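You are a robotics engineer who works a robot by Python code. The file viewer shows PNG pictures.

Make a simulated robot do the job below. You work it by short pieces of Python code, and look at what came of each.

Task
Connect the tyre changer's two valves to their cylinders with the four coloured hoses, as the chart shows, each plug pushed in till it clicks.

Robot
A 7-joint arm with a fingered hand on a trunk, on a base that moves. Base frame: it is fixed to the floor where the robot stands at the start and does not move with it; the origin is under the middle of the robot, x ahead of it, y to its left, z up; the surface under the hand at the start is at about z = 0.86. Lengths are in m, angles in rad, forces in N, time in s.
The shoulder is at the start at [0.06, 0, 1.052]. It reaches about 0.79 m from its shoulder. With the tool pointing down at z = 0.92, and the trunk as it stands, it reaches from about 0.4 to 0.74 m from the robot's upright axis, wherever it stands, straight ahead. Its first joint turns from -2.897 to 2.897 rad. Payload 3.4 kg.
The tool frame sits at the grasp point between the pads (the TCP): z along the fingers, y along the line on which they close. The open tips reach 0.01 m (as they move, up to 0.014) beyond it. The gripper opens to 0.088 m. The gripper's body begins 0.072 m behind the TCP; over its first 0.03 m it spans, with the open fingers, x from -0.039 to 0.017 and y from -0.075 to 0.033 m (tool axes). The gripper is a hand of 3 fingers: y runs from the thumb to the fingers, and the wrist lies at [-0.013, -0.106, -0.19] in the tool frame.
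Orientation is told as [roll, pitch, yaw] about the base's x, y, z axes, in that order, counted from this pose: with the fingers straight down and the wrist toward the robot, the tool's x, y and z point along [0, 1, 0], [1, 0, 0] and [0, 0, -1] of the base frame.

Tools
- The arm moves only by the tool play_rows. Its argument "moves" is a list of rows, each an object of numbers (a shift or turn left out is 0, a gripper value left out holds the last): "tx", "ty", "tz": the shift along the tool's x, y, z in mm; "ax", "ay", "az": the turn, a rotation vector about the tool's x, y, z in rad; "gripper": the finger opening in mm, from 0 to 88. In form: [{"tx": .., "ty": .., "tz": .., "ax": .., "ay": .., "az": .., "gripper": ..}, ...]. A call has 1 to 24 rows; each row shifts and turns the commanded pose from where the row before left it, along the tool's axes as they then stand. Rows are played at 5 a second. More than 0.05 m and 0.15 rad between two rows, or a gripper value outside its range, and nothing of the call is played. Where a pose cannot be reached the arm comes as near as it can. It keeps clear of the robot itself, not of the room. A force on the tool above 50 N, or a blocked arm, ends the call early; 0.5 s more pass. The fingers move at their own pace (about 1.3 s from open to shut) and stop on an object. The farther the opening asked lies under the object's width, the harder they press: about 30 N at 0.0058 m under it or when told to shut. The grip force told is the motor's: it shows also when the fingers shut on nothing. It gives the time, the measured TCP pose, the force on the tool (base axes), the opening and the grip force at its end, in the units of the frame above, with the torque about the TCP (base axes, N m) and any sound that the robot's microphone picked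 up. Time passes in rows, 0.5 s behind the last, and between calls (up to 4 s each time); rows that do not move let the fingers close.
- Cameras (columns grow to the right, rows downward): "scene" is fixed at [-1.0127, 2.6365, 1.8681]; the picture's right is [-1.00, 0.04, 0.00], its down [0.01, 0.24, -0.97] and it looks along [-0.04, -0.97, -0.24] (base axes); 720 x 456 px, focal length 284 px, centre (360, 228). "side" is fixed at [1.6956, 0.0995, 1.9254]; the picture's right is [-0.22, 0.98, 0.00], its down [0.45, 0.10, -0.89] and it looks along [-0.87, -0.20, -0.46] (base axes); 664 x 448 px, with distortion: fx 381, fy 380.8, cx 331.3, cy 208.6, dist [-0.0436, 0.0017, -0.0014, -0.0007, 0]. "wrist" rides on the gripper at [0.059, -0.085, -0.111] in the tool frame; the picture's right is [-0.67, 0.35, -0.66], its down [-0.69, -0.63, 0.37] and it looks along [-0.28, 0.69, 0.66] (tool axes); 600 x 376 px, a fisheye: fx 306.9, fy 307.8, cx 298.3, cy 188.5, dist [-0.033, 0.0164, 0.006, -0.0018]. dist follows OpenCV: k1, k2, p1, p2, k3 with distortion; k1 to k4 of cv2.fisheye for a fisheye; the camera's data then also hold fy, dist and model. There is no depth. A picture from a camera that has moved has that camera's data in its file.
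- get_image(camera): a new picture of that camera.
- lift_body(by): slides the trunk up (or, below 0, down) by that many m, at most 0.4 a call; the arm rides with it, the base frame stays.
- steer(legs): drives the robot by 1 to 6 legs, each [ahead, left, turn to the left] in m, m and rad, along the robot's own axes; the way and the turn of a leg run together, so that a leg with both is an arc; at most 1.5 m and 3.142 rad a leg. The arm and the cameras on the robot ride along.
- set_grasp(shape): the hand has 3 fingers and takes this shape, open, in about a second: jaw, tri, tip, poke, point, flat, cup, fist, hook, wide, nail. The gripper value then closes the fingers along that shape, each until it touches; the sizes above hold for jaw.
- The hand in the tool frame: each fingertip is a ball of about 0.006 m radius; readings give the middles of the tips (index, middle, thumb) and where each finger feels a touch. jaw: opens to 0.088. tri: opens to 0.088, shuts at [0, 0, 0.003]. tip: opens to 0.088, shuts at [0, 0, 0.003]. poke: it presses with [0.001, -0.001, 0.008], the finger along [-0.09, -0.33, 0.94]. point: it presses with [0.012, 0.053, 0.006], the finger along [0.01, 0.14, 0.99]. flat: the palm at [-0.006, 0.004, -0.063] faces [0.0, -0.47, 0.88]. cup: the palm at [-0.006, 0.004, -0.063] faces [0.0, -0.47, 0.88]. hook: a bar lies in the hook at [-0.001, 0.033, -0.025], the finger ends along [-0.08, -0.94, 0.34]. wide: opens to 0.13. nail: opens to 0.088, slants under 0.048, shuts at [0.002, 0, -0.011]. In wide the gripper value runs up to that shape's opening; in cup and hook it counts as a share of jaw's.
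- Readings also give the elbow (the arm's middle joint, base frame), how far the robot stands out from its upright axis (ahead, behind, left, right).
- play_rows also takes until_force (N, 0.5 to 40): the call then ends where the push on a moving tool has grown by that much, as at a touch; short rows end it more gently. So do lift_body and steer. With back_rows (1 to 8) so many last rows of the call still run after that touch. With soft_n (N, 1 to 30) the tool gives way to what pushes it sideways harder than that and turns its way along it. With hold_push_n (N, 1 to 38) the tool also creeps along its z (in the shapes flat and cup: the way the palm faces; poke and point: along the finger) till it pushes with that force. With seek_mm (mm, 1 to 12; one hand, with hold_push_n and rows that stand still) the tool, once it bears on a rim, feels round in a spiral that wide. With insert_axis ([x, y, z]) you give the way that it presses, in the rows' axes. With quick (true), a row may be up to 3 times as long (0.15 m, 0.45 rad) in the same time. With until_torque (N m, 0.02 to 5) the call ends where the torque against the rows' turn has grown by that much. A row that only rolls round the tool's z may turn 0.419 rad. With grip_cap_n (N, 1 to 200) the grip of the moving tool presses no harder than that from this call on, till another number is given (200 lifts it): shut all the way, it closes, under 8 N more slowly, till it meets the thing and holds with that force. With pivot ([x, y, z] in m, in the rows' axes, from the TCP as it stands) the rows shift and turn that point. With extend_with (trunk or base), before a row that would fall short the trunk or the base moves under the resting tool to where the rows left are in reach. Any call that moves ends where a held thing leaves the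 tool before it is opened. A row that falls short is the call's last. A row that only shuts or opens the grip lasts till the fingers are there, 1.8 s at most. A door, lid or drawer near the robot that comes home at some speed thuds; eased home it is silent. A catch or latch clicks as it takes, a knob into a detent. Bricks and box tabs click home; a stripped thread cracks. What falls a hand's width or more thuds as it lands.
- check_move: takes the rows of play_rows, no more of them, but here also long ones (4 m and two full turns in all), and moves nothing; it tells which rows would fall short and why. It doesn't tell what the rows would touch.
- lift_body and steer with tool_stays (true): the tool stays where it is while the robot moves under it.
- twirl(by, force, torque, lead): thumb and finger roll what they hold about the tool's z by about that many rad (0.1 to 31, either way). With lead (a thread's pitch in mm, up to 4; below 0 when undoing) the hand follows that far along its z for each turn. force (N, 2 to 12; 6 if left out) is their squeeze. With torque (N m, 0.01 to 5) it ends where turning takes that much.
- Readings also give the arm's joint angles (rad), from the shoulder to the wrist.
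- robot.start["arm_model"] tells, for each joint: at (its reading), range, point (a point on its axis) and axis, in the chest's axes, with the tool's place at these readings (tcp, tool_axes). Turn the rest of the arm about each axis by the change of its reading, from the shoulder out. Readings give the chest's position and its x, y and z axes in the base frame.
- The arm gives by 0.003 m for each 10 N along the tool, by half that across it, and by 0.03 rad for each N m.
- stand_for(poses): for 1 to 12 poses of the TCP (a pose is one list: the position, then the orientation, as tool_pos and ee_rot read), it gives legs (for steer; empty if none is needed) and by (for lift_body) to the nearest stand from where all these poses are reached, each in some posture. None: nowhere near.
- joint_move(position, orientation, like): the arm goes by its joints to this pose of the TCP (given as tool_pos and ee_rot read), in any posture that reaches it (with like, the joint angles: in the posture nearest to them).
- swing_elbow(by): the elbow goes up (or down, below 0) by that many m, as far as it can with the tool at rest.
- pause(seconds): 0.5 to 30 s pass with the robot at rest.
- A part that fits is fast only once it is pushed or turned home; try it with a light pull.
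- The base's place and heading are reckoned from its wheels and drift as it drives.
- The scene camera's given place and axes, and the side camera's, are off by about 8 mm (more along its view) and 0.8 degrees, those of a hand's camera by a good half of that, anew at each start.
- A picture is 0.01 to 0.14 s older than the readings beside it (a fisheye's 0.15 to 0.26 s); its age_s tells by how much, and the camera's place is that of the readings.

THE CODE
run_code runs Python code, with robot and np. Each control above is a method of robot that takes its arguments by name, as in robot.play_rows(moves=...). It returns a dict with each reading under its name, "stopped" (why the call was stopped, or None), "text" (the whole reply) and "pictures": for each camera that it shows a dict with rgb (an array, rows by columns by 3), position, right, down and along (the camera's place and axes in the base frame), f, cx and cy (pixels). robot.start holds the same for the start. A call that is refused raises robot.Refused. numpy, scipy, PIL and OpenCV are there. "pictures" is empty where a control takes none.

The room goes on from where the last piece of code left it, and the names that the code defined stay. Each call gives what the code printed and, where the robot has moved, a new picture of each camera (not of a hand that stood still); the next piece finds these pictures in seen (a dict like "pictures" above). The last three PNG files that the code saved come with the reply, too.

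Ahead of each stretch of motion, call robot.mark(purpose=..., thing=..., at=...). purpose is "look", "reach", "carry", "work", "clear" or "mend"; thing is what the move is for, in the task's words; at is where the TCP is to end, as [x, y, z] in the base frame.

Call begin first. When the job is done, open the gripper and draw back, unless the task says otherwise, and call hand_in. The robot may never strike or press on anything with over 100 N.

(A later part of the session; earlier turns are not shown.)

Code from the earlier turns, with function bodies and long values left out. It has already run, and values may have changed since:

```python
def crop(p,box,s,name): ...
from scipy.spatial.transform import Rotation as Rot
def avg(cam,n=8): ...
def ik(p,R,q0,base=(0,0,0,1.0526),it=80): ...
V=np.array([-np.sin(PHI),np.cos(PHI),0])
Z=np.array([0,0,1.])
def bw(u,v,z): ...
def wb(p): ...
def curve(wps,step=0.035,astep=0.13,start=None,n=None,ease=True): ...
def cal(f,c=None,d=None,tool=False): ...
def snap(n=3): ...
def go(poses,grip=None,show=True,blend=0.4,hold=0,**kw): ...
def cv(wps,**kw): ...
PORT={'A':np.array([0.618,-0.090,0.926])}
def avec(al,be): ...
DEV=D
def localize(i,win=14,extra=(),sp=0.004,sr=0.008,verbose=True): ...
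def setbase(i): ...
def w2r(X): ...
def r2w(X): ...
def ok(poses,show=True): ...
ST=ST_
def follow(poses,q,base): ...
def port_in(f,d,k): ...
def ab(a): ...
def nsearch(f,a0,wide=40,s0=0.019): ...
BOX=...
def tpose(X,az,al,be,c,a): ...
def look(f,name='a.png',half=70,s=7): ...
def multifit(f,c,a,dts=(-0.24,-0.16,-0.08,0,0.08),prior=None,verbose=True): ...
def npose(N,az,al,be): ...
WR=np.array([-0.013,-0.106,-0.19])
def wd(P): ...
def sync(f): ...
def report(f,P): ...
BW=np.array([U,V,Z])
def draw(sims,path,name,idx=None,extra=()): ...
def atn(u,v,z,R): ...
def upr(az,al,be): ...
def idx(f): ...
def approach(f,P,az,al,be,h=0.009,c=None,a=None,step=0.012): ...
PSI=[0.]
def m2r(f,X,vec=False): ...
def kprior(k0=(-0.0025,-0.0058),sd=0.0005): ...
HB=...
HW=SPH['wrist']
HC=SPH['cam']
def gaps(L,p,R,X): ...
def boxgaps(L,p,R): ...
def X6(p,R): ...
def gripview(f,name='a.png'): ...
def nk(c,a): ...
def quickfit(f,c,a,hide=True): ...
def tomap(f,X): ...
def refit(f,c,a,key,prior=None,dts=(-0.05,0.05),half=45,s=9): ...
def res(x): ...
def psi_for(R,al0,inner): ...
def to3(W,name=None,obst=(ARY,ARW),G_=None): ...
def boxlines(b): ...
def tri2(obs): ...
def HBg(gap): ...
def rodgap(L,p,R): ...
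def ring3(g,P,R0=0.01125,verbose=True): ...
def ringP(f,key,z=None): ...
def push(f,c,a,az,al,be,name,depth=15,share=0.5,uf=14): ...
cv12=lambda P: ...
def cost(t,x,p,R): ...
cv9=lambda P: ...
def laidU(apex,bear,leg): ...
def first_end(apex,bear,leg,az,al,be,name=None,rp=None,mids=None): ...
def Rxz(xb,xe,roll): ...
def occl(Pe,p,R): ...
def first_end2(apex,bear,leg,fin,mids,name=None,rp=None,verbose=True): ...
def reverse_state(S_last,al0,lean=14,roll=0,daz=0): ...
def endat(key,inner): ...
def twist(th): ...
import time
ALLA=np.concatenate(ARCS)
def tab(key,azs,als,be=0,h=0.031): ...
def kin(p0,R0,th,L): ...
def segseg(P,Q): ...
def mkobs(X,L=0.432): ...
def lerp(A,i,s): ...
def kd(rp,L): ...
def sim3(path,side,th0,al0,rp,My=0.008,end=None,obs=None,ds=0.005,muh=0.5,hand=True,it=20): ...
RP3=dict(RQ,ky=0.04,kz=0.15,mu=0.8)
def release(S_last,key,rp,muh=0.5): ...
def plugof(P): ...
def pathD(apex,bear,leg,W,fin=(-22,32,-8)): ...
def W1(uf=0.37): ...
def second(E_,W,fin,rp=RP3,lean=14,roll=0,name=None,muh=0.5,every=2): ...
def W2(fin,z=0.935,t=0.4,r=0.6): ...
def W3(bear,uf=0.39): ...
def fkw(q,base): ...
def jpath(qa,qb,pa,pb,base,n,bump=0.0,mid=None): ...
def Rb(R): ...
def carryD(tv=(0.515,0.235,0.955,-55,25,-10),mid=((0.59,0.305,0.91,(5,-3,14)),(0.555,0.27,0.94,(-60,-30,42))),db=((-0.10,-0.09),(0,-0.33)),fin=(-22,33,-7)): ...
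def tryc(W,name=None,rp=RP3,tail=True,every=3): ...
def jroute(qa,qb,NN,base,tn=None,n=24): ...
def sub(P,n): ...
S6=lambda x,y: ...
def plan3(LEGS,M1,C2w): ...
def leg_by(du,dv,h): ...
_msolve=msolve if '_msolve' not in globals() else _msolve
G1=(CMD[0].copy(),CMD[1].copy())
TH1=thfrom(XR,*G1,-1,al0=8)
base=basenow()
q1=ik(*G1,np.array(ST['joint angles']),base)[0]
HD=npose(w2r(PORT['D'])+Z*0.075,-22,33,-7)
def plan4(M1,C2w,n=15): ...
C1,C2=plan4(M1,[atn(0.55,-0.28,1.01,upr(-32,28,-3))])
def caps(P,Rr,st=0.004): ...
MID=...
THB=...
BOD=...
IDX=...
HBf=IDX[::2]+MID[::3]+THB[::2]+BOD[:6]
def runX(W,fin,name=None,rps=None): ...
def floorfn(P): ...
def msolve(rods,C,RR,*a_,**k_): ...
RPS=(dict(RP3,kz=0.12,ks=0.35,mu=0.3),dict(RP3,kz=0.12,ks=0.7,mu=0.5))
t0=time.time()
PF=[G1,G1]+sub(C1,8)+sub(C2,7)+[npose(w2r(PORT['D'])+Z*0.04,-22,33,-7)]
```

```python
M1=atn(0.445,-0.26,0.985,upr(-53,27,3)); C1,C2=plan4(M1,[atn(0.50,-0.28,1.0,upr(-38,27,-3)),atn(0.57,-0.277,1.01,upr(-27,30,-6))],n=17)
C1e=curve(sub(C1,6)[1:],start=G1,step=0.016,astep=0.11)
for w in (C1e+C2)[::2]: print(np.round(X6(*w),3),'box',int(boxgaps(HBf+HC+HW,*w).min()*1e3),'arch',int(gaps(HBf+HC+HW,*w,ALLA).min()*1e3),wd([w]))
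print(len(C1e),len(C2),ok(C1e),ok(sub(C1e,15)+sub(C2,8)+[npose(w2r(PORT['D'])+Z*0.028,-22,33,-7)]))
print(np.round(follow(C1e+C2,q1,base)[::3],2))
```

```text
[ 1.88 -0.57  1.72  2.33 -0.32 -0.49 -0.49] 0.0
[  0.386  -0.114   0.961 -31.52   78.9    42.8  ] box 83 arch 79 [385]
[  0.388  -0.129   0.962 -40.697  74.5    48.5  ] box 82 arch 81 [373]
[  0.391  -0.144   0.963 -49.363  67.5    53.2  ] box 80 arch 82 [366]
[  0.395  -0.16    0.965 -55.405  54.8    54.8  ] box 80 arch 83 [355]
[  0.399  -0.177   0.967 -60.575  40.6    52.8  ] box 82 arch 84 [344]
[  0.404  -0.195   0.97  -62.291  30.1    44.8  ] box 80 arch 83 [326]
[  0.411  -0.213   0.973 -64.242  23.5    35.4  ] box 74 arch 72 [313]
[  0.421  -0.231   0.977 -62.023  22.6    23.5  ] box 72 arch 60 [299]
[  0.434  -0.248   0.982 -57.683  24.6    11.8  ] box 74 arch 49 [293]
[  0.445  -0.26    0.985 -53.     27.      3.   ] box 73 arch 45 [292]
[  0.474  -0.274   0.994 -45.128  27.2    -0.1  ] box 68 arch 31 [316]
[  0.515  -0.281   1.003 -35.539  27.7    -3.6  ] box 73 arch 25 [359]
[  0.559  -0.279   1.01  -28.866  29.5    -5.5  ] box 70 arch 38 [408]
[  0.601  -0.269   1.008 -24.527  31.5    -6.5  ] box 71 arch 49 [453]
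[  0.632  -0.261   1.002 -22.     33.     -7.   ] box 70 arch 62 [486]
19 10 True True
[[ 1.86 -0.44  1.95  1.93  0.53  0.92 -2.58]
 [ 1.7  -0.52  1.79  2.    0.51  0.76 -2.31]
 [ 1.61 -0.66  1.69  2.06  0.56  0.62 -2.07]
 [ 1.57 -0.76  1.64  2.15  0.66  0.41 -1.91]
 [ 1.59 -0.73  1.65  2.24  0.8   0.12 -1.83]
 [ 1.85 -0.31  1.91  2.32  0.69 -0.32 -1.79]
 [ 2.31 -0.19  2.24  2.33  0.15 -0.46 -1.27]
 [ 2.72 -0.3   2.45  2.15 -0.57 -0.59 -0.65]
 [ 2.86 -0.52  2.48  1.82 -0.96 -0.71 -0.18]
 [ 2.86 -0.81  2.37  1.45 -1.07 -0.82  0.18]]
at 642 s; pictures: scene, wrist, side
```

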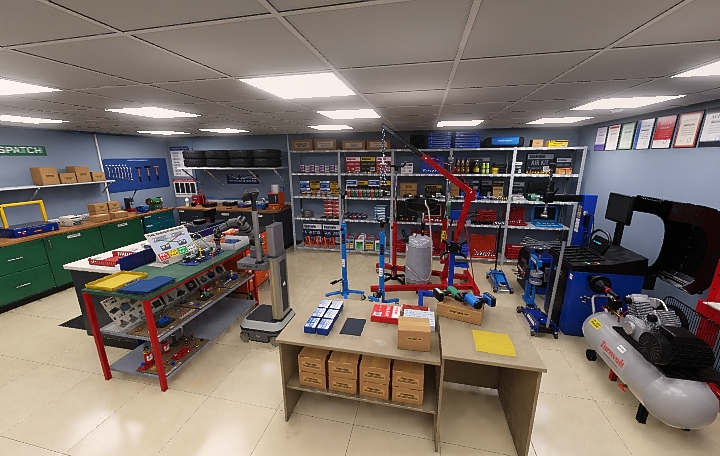

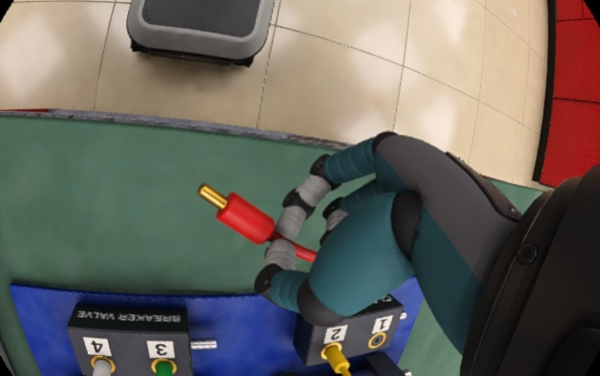

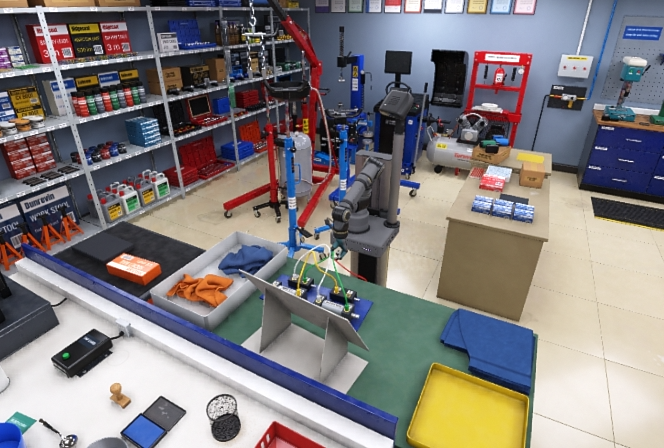

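```python
PP=curve(sub(C1,6)[1:]+[atn(0.49,-0.279,0.998,upr(-40,27,-2)),atn(0.535,-0.281,1.007,upr(-31,28,-5))],start=G1,step=0.019,astep=0.118); print(len(PP))
if len(PP)>24: PP=curve(sub(C1,6)[1:]+[atn(0.49,-0.279,0.998,upr(-40,27,-2)),atn(0.535,-0.281,1.007,upr(-31,28,-5))],start=G1,step=0.019,astep=0.118,n=24)
print(max(Rot.from_matrix(a_[1].T@b_[1]).magnitude() for a_,b_ in zip([G1]+PP[:-1],PP)))
if ok(PP):
    robot.mark(purpose='carry',thing='red hose plug to port D',at=[float(x) for x in HD[0]])
    r=go(PP,grip=0,grip_cap_n=7.5)
    f=snap(1); F125=f; sync(f); d=localize(idx(f))
    c,a=nsearch(f,avec(25,-8),s0=0.021); c,a=quickfit(f,c,a); gripview(f); T=np.array(ST['fingertips']); print('spacing',np.linalg.norm(T[0]-T[2]))
    ps=avg('side',1); crop(ps,(250,200,400,320),7,'s.png')
```

```text
23
0.11392453163844489
time_s: 646.7
contact_force: [-1.5, 0.4, -0.5]
moment: [-0.03, 0.0, 0.03]
finger_gap: 0.0
grasp_force: 7.9
fingertips: [[0.0059, 0.0047, -0.0094], [-0.007, -0.0011, -0.0487], [0.0034, -0.009, -0.0099]]
joint angles: [2.655, -0.56, 2.232, 1.925, -0.853, -0.799, -0.211]
elbow: [0.0901, -0.1668, 1.2611]
at [ 0.4477 -0.4189  1.008 ] off mm [-0.5 -1.   0.9] rot [-0.006  0.002 -0.   ]
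localized 326 inl 317 med px 0.23 dev [ 4.9  5.5  0.4 -2.7  1.8  6.8] sd [0.6 0.3 0.3 0.6 1.1 1.4] extra []
search [  8.  -18.   21.    0.5   0. ] 33.7
fit n [53] rms px 0.26 sd mm/mrad [ 0.1  0.2  0.4 11.1 22.6]
plug [23.9 -8.7 -3.3] [ 11.1 -16.4] (array([ 2.5, -2.2, -7.5]), 2.91) rms 3.0
spacing 0.013935207210515386
at 647 s; pictures: scene, wrist, side, a.png, s.png
```

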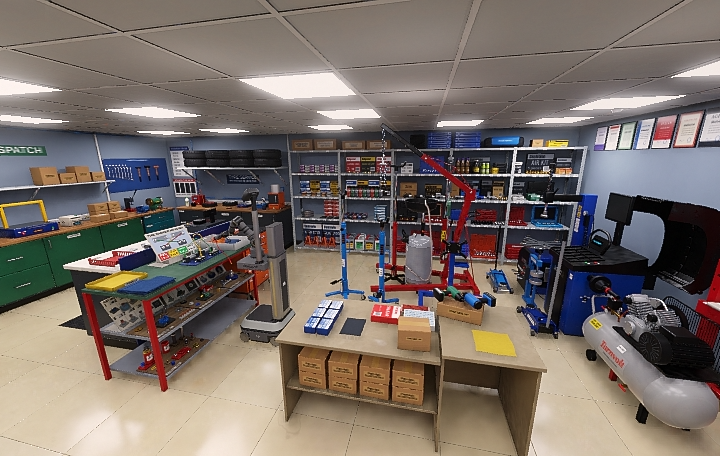

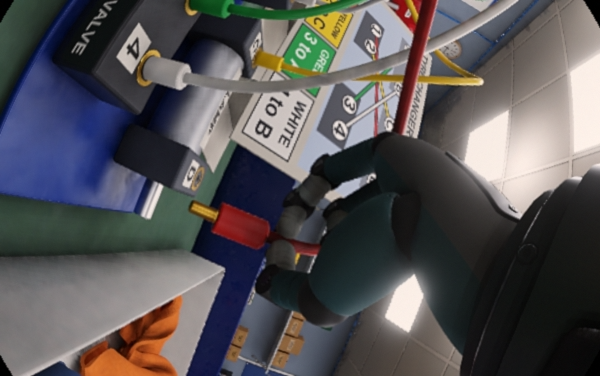

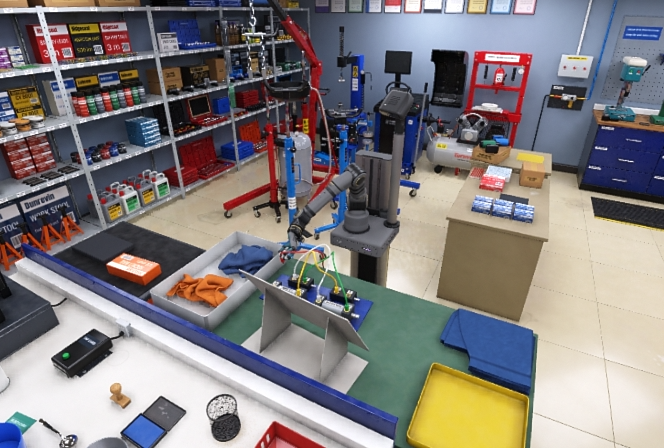

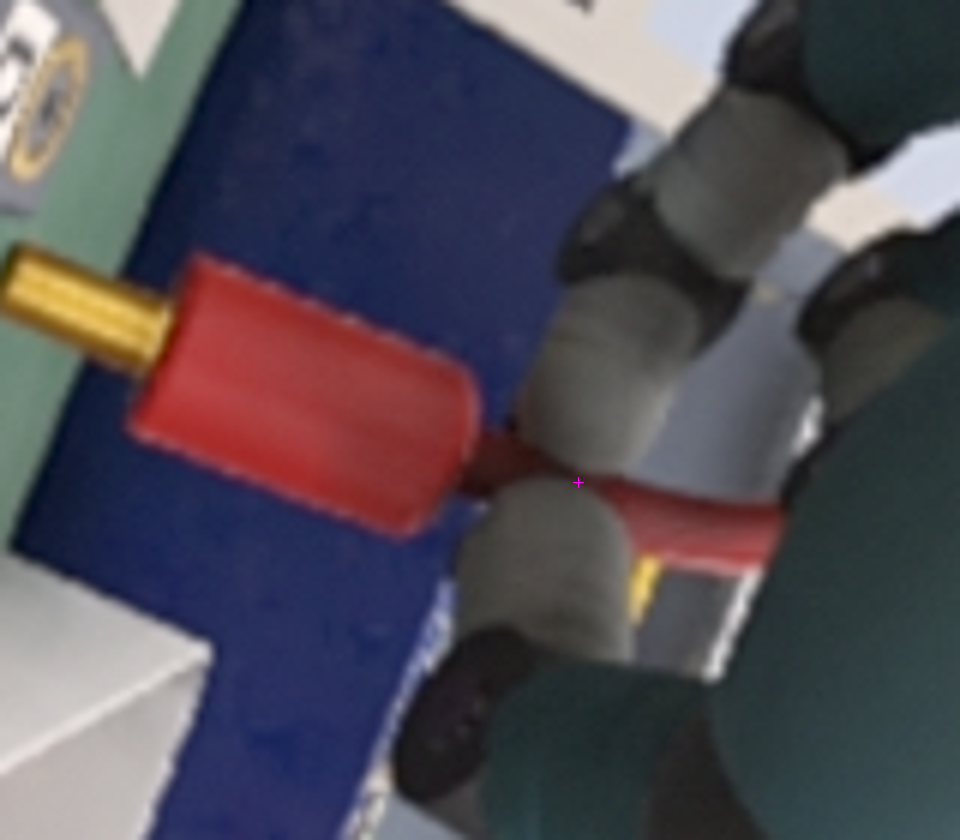

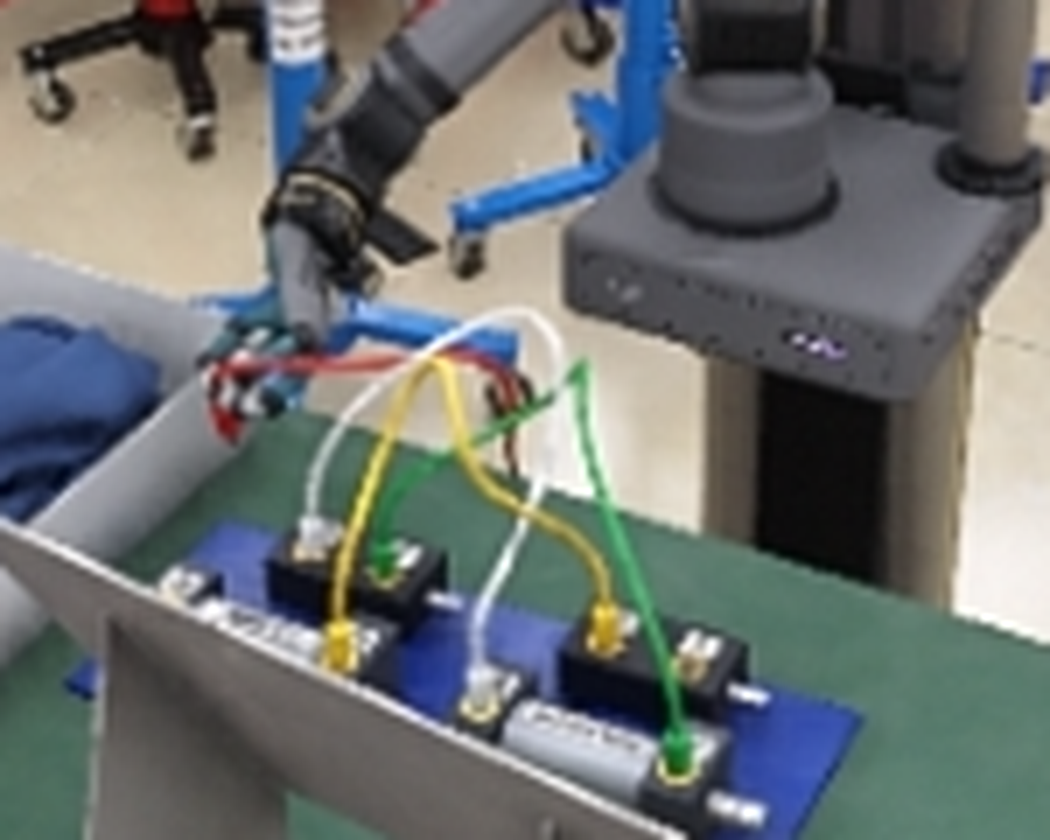

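```python
setbase(idx(f))
for be in (-16,-10): print('be',be); tab('D',(-28,-23,-18,-13,-8),(12,18,24),be)
HD=npose(w2r(PORT['D'])+Z*0.075,-19,22,-11)
PP=cv([atn(0.59,-0.274,1.01,upr(-23,25,-9)),HD],step=0.016); print(len(PP),[int(boxgaps(HBf+HC+HW,*w).min()*1e3) for w in PP],[int(gaps(HBf+HC+HW,*w,ALLA).min()*1e3) for w in PP])
if ok(PP+[npose(w2r(PORT['D'])+Z*0.028,-19,22,-11)]):
    r=go(PP,grip=0,hold=1)
    f=snap(2); F126=f; sync(f); d=localize(idx(f))
    c,a=nsearch(f,avec(20,-12),s0=0.021); c,a=quickfit(f,c,a); gripview(f); T=np.array(ST['fingertips']); print('spacing',np.linalg.norm(T[0]-T[2]))
    ps=avg('side',1); crop(ps,(250,200,400,320),7,'s.png')
```

```text
be -16
al 12  -28: b 16 c -7 w 28|a  6  -23: b 16 c  4 w 24|a 16  -18: b 16 c 13 w  8|a 18  -13: b 16 c 13 w -6|a 19   -8: b 16 c  8 w-17|a 22
al 18  -28: b 18 c -7 w 36|a 10  -23: b 18 c  4 w 31|a 20  -18: b 18 c 16 w 17|a 24  -13: b 18 c 23 w  6|a 25   -8: b 19 c  9 w -1|a 27
al 24  -28: b 20 c  2 w 46|a 15  -23: b 20 c  9 w 41|a 24  -18: b 20 c 19 w 29|a 31  -13: b 21 c 25 w 20|a 32   -8: b 21 c 10 w 14|a 34
be -10
al 12  -28: b 19 c  0 w 34|a  8  -23: b 19 c 13 w 28|a 18  -18: b 19 c 22 w 13|a 18  -13: b 19 c 16 w  1|a 19   -8: b 19 c  1 w -7|a 21
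al 18  -28: b 21 c  4 w 43|a 13  -23: b 21 c 15 w 37|a 22  -18: b 21 c 27 w 25|a 24  -13: b 21 c 16 w 15|a 25   -8: b 22 c  1 w  9|a 27
al 24  -28: b 23 c 14 w 53|a 19  -23: b 23 c 22 w 48|a 28  -18: b 23 c 32 w 38|a 31  -13: b 24 c 19 w 30|a 32   -8: b 24 c  5 w 25|a 33
8 [66, 63, 60, 56, 53, 50, 47, 46] [32, 36, 38, 39, 42, 44, 47, 49]
time_s: 649.5
contact_force: [0.2, -0.9, 0.2]
moment: [-0.02, 0.03, 0.03]
finger_gap: 0.0
grasp_force: 7.4
fingertips: [[0.0059, 0.0047, -0.0094], [-0.007, -0.0011, -0.0487], [0.0034, -0.009, -0.0099]]
joint angles: [2.721, -1.086, 2.072, 1.45, -0.585, -1.08, 0.063]
elbow: [0.1714, -0.1672, 1.1601]
at [ 0.5497 -0.4205  1.0029] off mm [ 2.3  0.6 -0.3] rot [ 0.007 -0.007  0.002]
localized 318 inl 306 med px 0.24 dev [ 2.7  5.2  0.8 -0.2  6.4  0.7] sd [0.4 0.1 0.2 0.6 0.9 0.9] extra []
search [ 18.  -13.   21.5   0.5   0. ] 32.7
fit n [55] rms px 0.43 sd mm/mrad [ 0.1  0.3  0.4 19.8 39. ]
plug [23.9 -8.3 -2.7] [  9.4 -17.5] (array([ 2.5, -1.5, -6.3]), 2.71) rms 2.5
spacing 0.013935207210515386
at 649 s; pictures: scene, wrist, side, a.png, s.png
```

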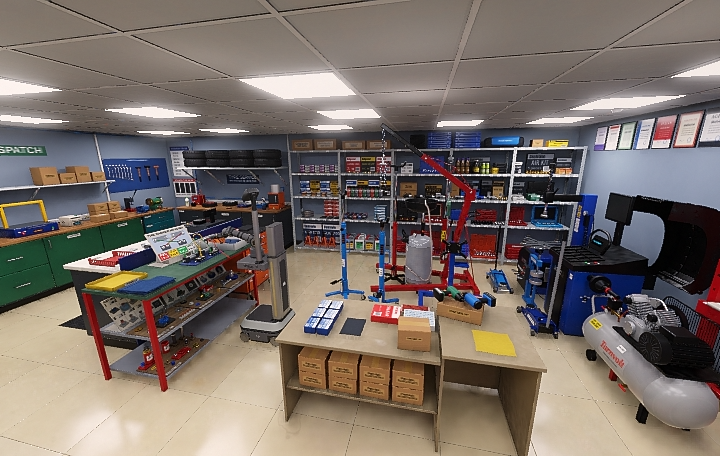

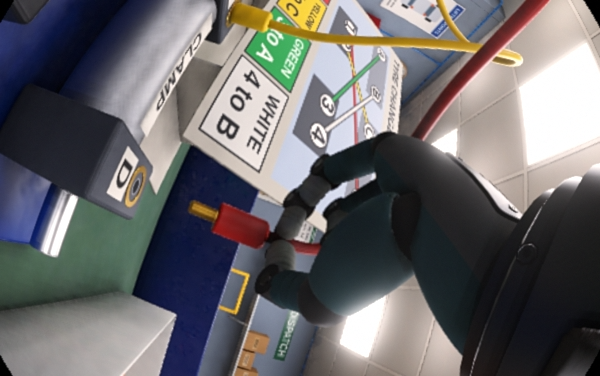

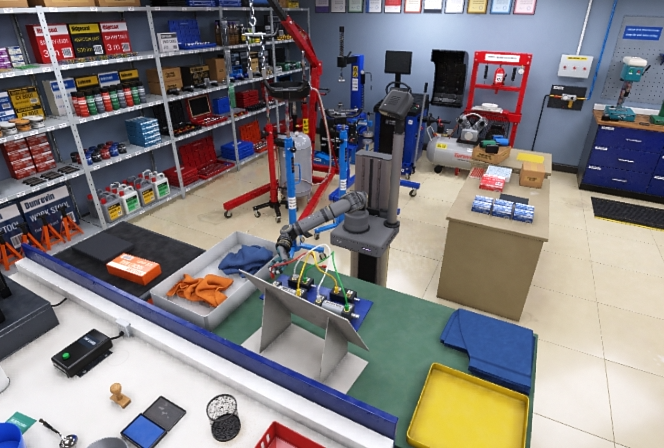

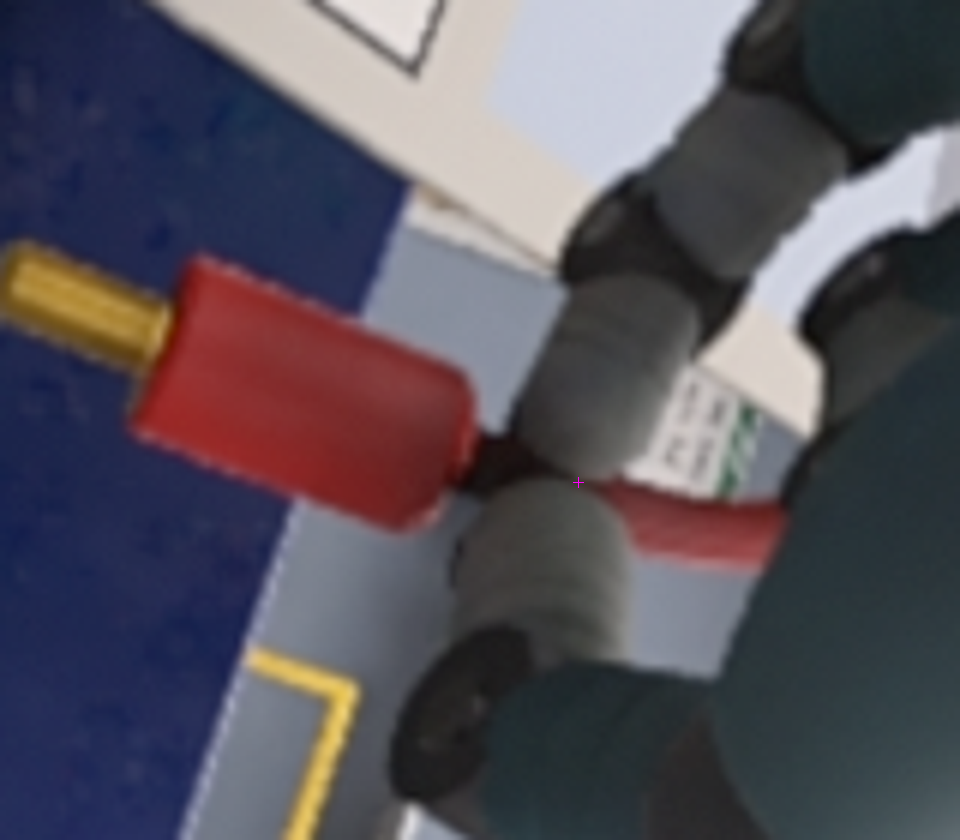

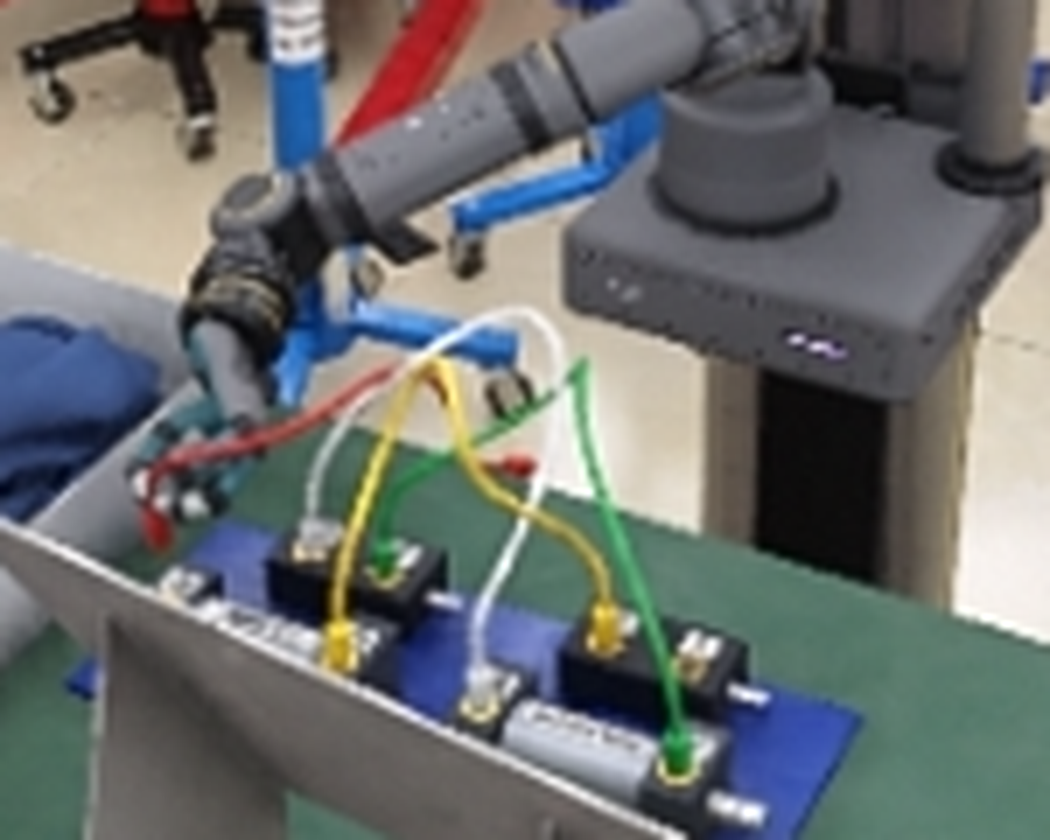

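```python
f=snap(4); F127=f; sync(f)
c,a=multifit(f,*F126['plug'],prior=kprior(k0=(-0.001,-0.0073),sd=0.0008)); print(np.round(c*1e3,1),ab(a),nk(c,a))
c5,a5=multifit(F125,*F125['plug'],prior=kprior(k0=(-0.001,-0.0073),sd=0.0008)); print(np.round(c5*1e3,1),ab(a5),nk(c5,a5))
P=ringP(f,'D'); P2=port_in(f,DEV[idx(f)],'D'); print(np.round(wb(P-P2)*1e3,1)); f['P']=P; report(f,P); look(f)
```

```text
-0.24 k [-1.8 -6.4] [  9.4 -17.6] cost 0.0932 tip [ 47.5 -16.    0.9]
   -0.16 k [-1.8 -6.4] [  9.5 -17.5] cost 0.0931 tip [ 47.5 -16.    1. ]
   -0.08 k [-1.8 -6.4] [  9.4 -17.6] cost 0.0932 tip [ 47.5 -16.    0.9]
   0 k [-1.8 -6.4] [  9.4 -17.6] cost 0.0931 tip [ 47.5 -16.    0.9]
   0.08 k [-1.8 -6.4] [  9.5 -17.5] cost 0.0931 tip [ 47.5 -16.    1. ]
[23.9 -8.5 -2.9] [  9.5 -17.5] (array([ 2.5, -1.6, -6.5]), 2.78)
   -0.24 k [-1.9 -6.7] [ 10.9 -16.6] cost 0.1570 tip [ 47.4 -15.4   1.8]
   -0.16 k [-2.  -6.8] [ 10.9 -16.6] cost 0.1565 tip [ 47.4 -15.5   1.8]
   -0.08 k [-2.  -6.8] [ 11.  -16.5] cost 0.1561 tip [ 47.4 -15.4   1.8]
   0 k [-2.  -6.8] [ 10.9 -16.6] cost 0.1566 tip [ 47.4 -15.4   1.8]
   0.08 k [-2.  -6.8] [ 10.7 -16.7] cost 0.1560 tip [ 47.4 -15.5   1.6]
[23.9 -8.4 -2.9] [ 10.7 -16.7] (array([ 2.5, -1.9, -6.9]), 2.81)
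localized 318 inl 306 med px 0.24 dev [ 2.7  5.2  0.8 -0.2  6.4  0.7] sd [0.4 0.1 0.2 0.6 0.9 0.9] extra []
ring at map height [0.1 0.3 0. ] r 10.91 rms 0.42 n 64 -> by size [ 4.6  1.  -1.6]
[ 2.4  0.6 -0.8]
tip-port: along sight -13.2 across 1.6 up 30.8 axis [-0.232 -0.019 -0.973]
at 649 s; pictures: a.png
```

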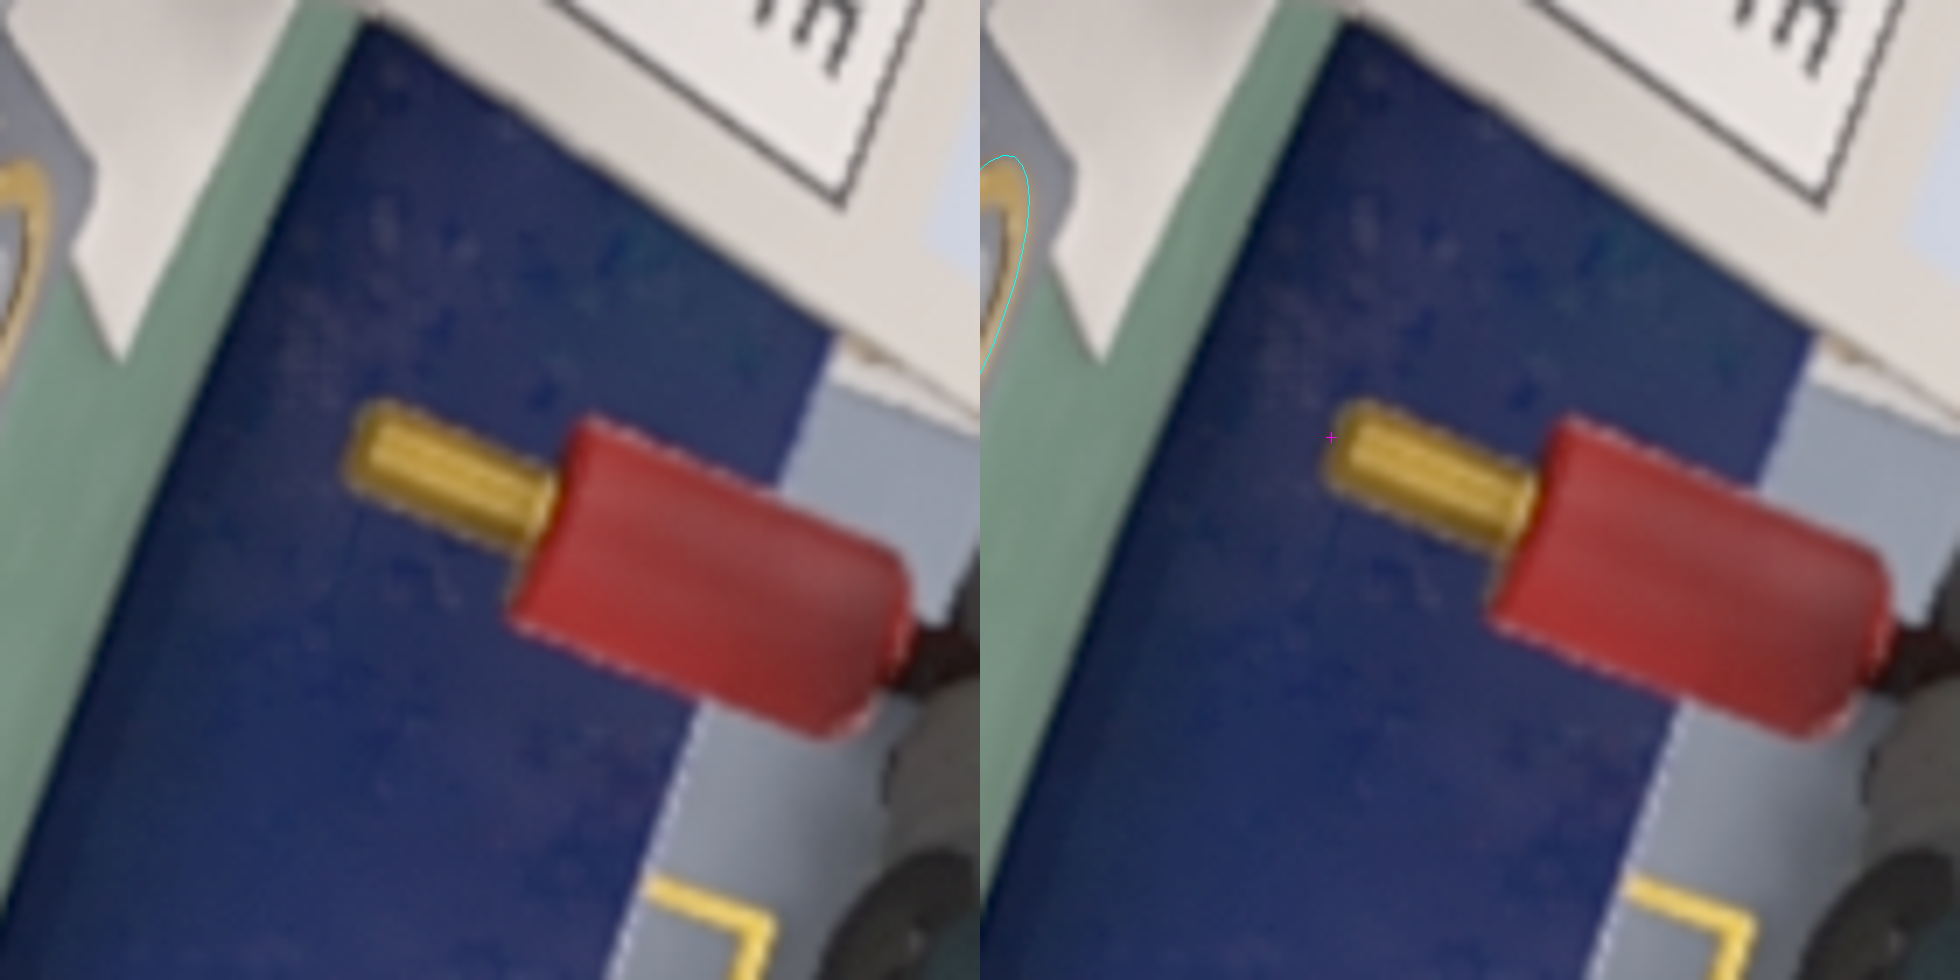

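```python
PD=PORT['D']+V*0.0004; P=m2r(f,PD); c,a=(c+c5)/2,(a+a5)/np.linalg.norm(a+a5); f['plug']=(c,a)
for fin in ((-19,13,-14),(-20,12,-14),(-19,10,-16)):
    w=tpose(P-Z*0.016,*fin,c,a); print(fin,'b%d c%d w%d'%tuple(boxgaps(L,*w).min()*1e3 for L in (HB[2:],HC,HW)),np.round(boxgaps(HW,*w)*1e3),'arch',int(gaps(HBf+HC+HW,*w,ALLA).min()*1e3),np.round(wb(r2w(w[0]+w[1]@np.array([0.06,-0.108,-0.142]))),3),np.round(wb(r2w(w[0]+w[1]@WR)),3))
FIN=(-19,13,-14)
T=tpose(P+Z*0.008,*FIN,c,a)
if ok(cv([T,tpose(P-Z*0.016,*FIN,c,a)],step=0.012)):
    robot.mark(purpose='carry',thing='red hose plug to port D',at=[float(x) for x in T[0]])
    f=approach(f,P,*FIN,h=0.008); F128=f; d=localize(idx(f))
    c,a=multifit(f,c,a,dts=(-0.1,0,0.1),prior=kprior(k0=(-0.0015,-0.0068),sd=0.0008)); P=m2r(f,PD); f['P']=P; report(f,P); look(f); ring3(cal(f,d=d),PD)
```

```text
(-19, 13, -14) b16 c15 w15 [32. 15.] arch 22 [ 0.467 -0.294  0.907] [ 0.432 -0.299  0.987]
(-20, 12, -14) b16 c12 w17 [33. 17.] arch 20 [ 0.467 -0.291  0.905] [ 0.431 -0.295  0.984]
(-19, 10, -16) b14 c7 w9 [28.  9.] arch 17 [ 0.468 -0.293  0.897] [ 0.428 -0.299  0.974]
4 True [45, 39, 27, 23]
time_s: 650.9
contact_force: [0.1, -0.6, -0.5]
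moment: [0.0, -0.03, 0.03]
finger_gap: 0.0
grasp_force: 7.6
fingertips: [[0.0045, 0.0043, -0.0102], [-0.007, -0.0011, -0.0487], [0.0034, -0.009, -0.0099]]
joint angles: [2.726, -1.173, 2.129, 1.478, -0.321, -1.157, -0.175]
elbow: [0.179, -0.1658, 1.1358]
at [ 0.5523 -0.4228  0.9822] off mm [-0.6 -2.2 -0.9] rot [-0.01   0.004 -0.003]
localized 255 inl 246 med px 0.23 dev [3.4 6.7 1.3 0.7 0.9 4.2] sd [0.4 0.1 0.1 0.7 1.  1.1] extra []
   -0.1 k [-1.7 -5.6] [ 22.4 -10.9] cost 0.1388 tip [ 44.9 -10.5  11.7]
   0 k [-1.8 -5.7] [ 22.  -11.3] cost 0.1395 tip [ 45.  -10.8  11.2]
   0.1 k [-1.6 -5.5] [ 21.5 -11.6] cost 0.1390 tip [ 45.1 -10.9  11.1]
tip-port: along sight 12.2 across -2.2 up 8.9 axis [ 0.166 -0.025 -0.986]
ring at map height [10.6  0.4  0. ] r 14.99 rms 0.44 n 49 -> by size [-25.1  -4.8   1.9]
at 651 s; pictures: scene, wrist, side, a.png
```

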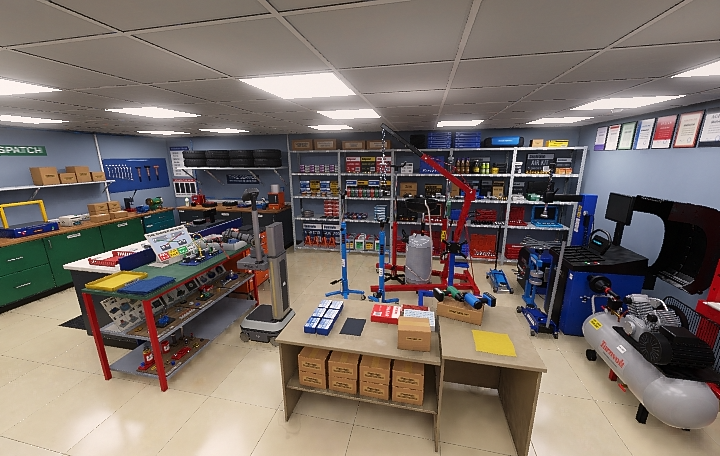

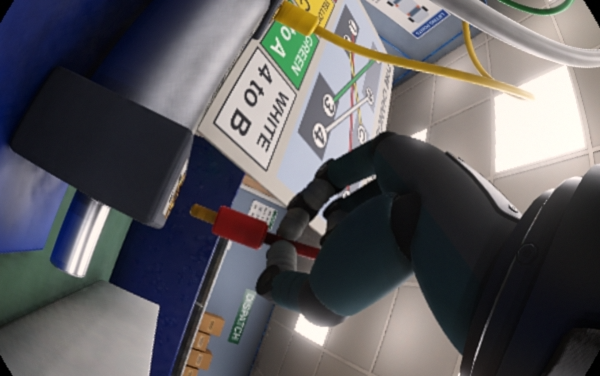

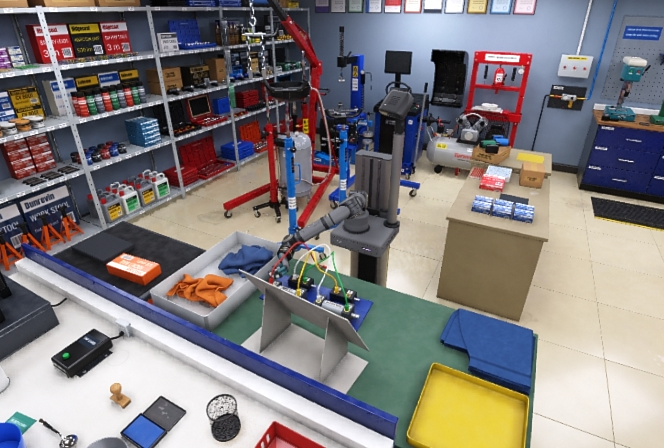

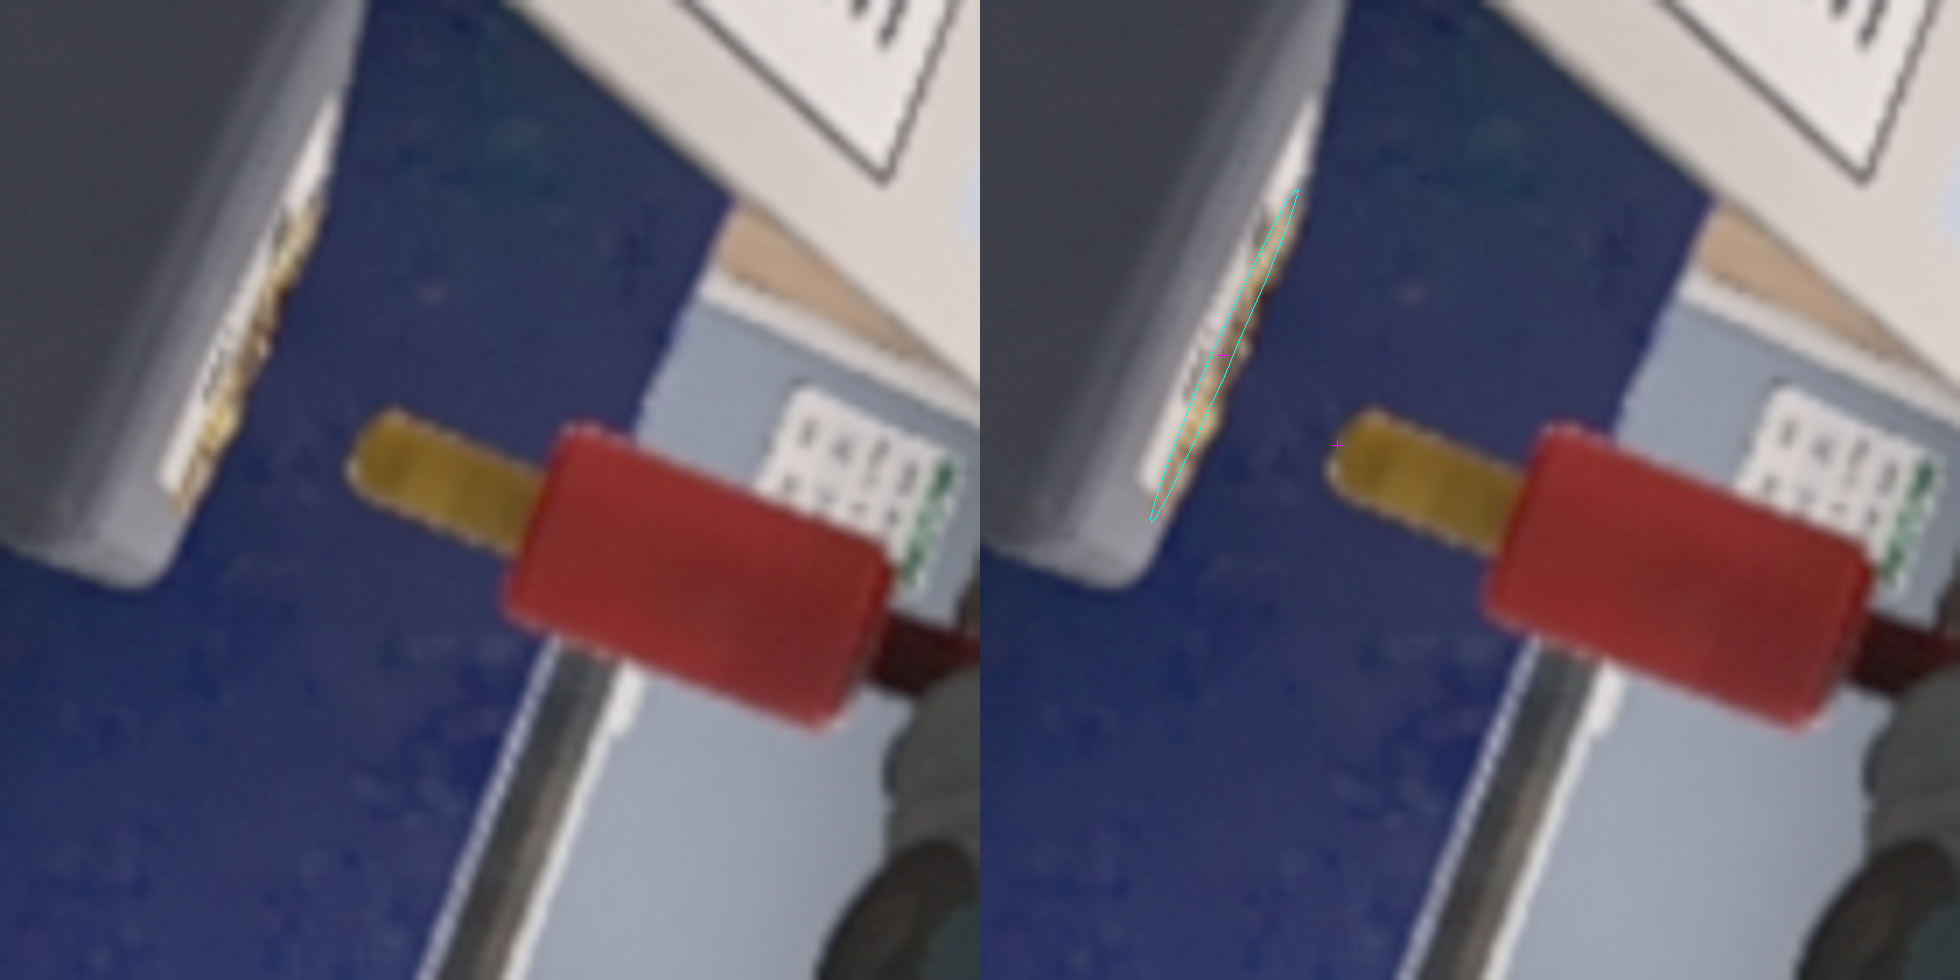

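```python
f=snap(4); F129=f; sync(f); d=localize(idx(f))
c,a=multifit(f,c,a,dts=(-0.15,0,0.15),prior=kprior(k0=(-0.0015,-0.0068),sd=0.0008)); print(np.round(c*1e3,1),ab(a),nk(c,a)); P=m2r(f,PD); f['P']=P; report(f,P); gripview(f)
ps=avg('side',3); crop(ps,(250,200,370,310),9,'s.png'); print(f['st']['fingertips'])
```

```text
localized 255 inl 246 med px 0.23 dev [3.4 6.7 1.3 0.7 0.9 4.2] sd [0.4 0.1 0.1 0.7 1.  1.1] extra []
   -0.15 k [-1.7 -5.5] [ 21.8 -11.3] cost 0.1060 tip [ 45.  -10.7  11.3]
   0 k [-1.7 -5.4] [ 21.8 -11.3] cost 0.1053 tip [ 45.  -10.7  11.3]
   0.15 k [-1.7 -5.5] [ 22.  -11.2] cost 0.1062 tip [ 45.  -10.7  11.4]
[22.2 -5.8  2.2] [ 21.8 -11.3] (array([ 2.5, -1.5, -5.6]), 2.29)
tip-port: along sight 11.8 across -2.1 up 8.9 axis [ 0.154 -0.027 -0.988]
[[0.0045, 0.0043, -0.0102], [-0.007, -0.0011, -0.0487], [0.0034, -0.009, -0.0099]]
at 651 s; pictures: a.png, s.png
```

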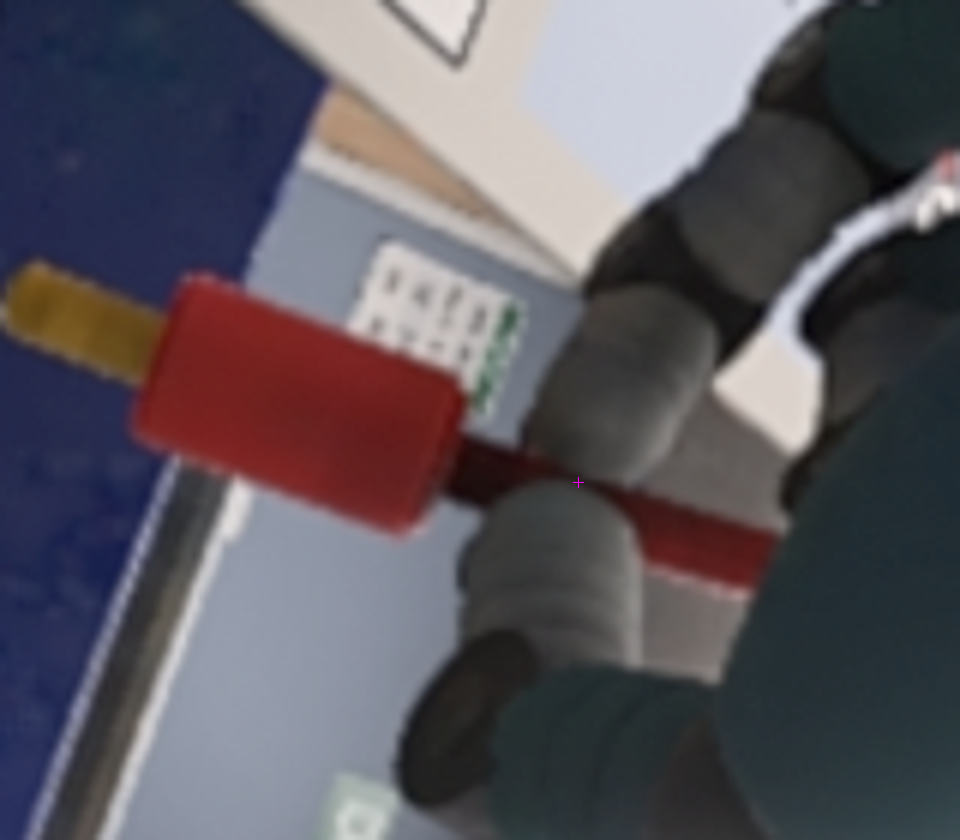

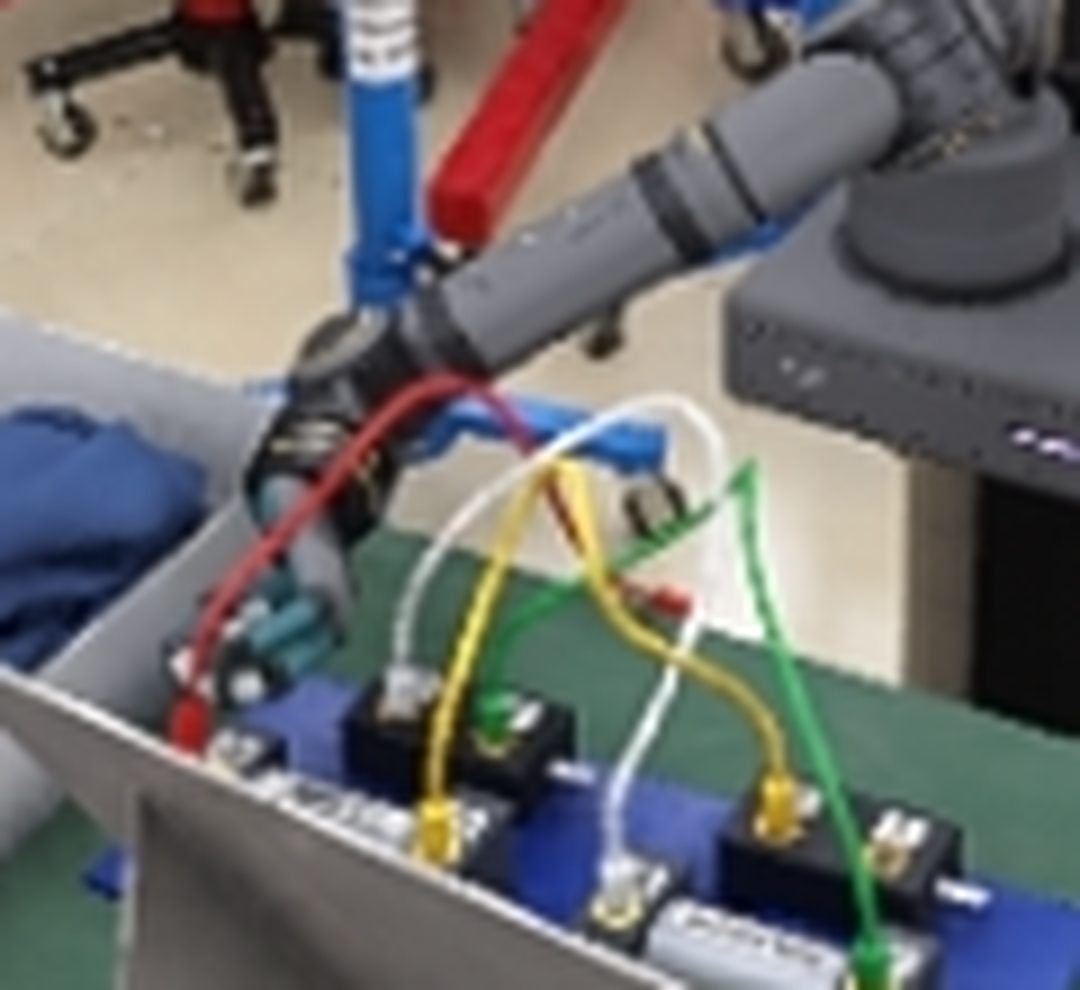

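```python
FIN=(-19,21,-11); T=tpose(P+Z*0.007,*FIN,c,a); PP=cv([T],step=0.008,astep=0.05); print(len(PP),ok(PP))
r=go(PP,grip=0,hold=1)
f=snap(3); F130=f; d=localize(idx(f))
c,a=multifit(f,c,a,dts=(-0.12,0,0.12),prior=kprior(k0=(-0.0015,-0.0064),sd=0.0008)); print(np.round(c*1e3,1),ab(a),nk(c,a)); P=m2r(f,PD); f['P']=P; report(f,P); look(f); ring3(cal(f,d=d),PD)
```

```text
4 True
time_s: 652.5
contact_force: [-1.0, -0.2, 0.0]
moment: [-0.03, -0.04, 0.02]
finger_gap: 0.0
grasp_force: 7.2
fingertips: [[0.0035, 0.0043, -0.0098], [-0.007, -0.0011, -0.0487], [0.0018, -0.0092, -0.0098]]
joint angles: [2.717, -1.131, 2.086, 1.477, -0.511, -1.105, 0.0]
elbow: [0.1747, -0.163, 1.1457]
at [ 0.5476 -0.4208  0.981 ] off mm [0.4 0.9 1. ] rot [ 0.005 -0.005 -0.004]
localized 304 inl 286 med px 0.26 dev [ 3.6  5.8  1.1 -2.  -3.7  7.6] sd [0.4 0.1 0.1 0.6 0.9 1. ] extra []
   -0.12 k [-2.  -6.1] [ 24.5 -11.3] cost 0.0725 tip [ 44.  -11.   12.6]
   0 k [-2.  -6.1] [ 24.6 -11.3] cost 0.0726 tip [ 44.  -10.9  12.6]
   0.12 k [-2.  -6.2] [ 24.5 -11.3] cost 0.0725 tip [ 44.  -11.   12.6]
[21.7 -6.1  2.4] [ 24.5 -11.3] (array([ 2.5, -1.9, -6.4]), 2.49)
tip-port: along sight 2.2 across -0.8 up 8.1 axis [ 0.056 -0.023 -0.998]
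ring at map height [ 5.9 -0.4  0. ] r 15.80 rms 0.46 n 51 -> by size [-36.7  -6.6   7.4]
at 652 s; pictures: scene, wrist, side, a.png
```

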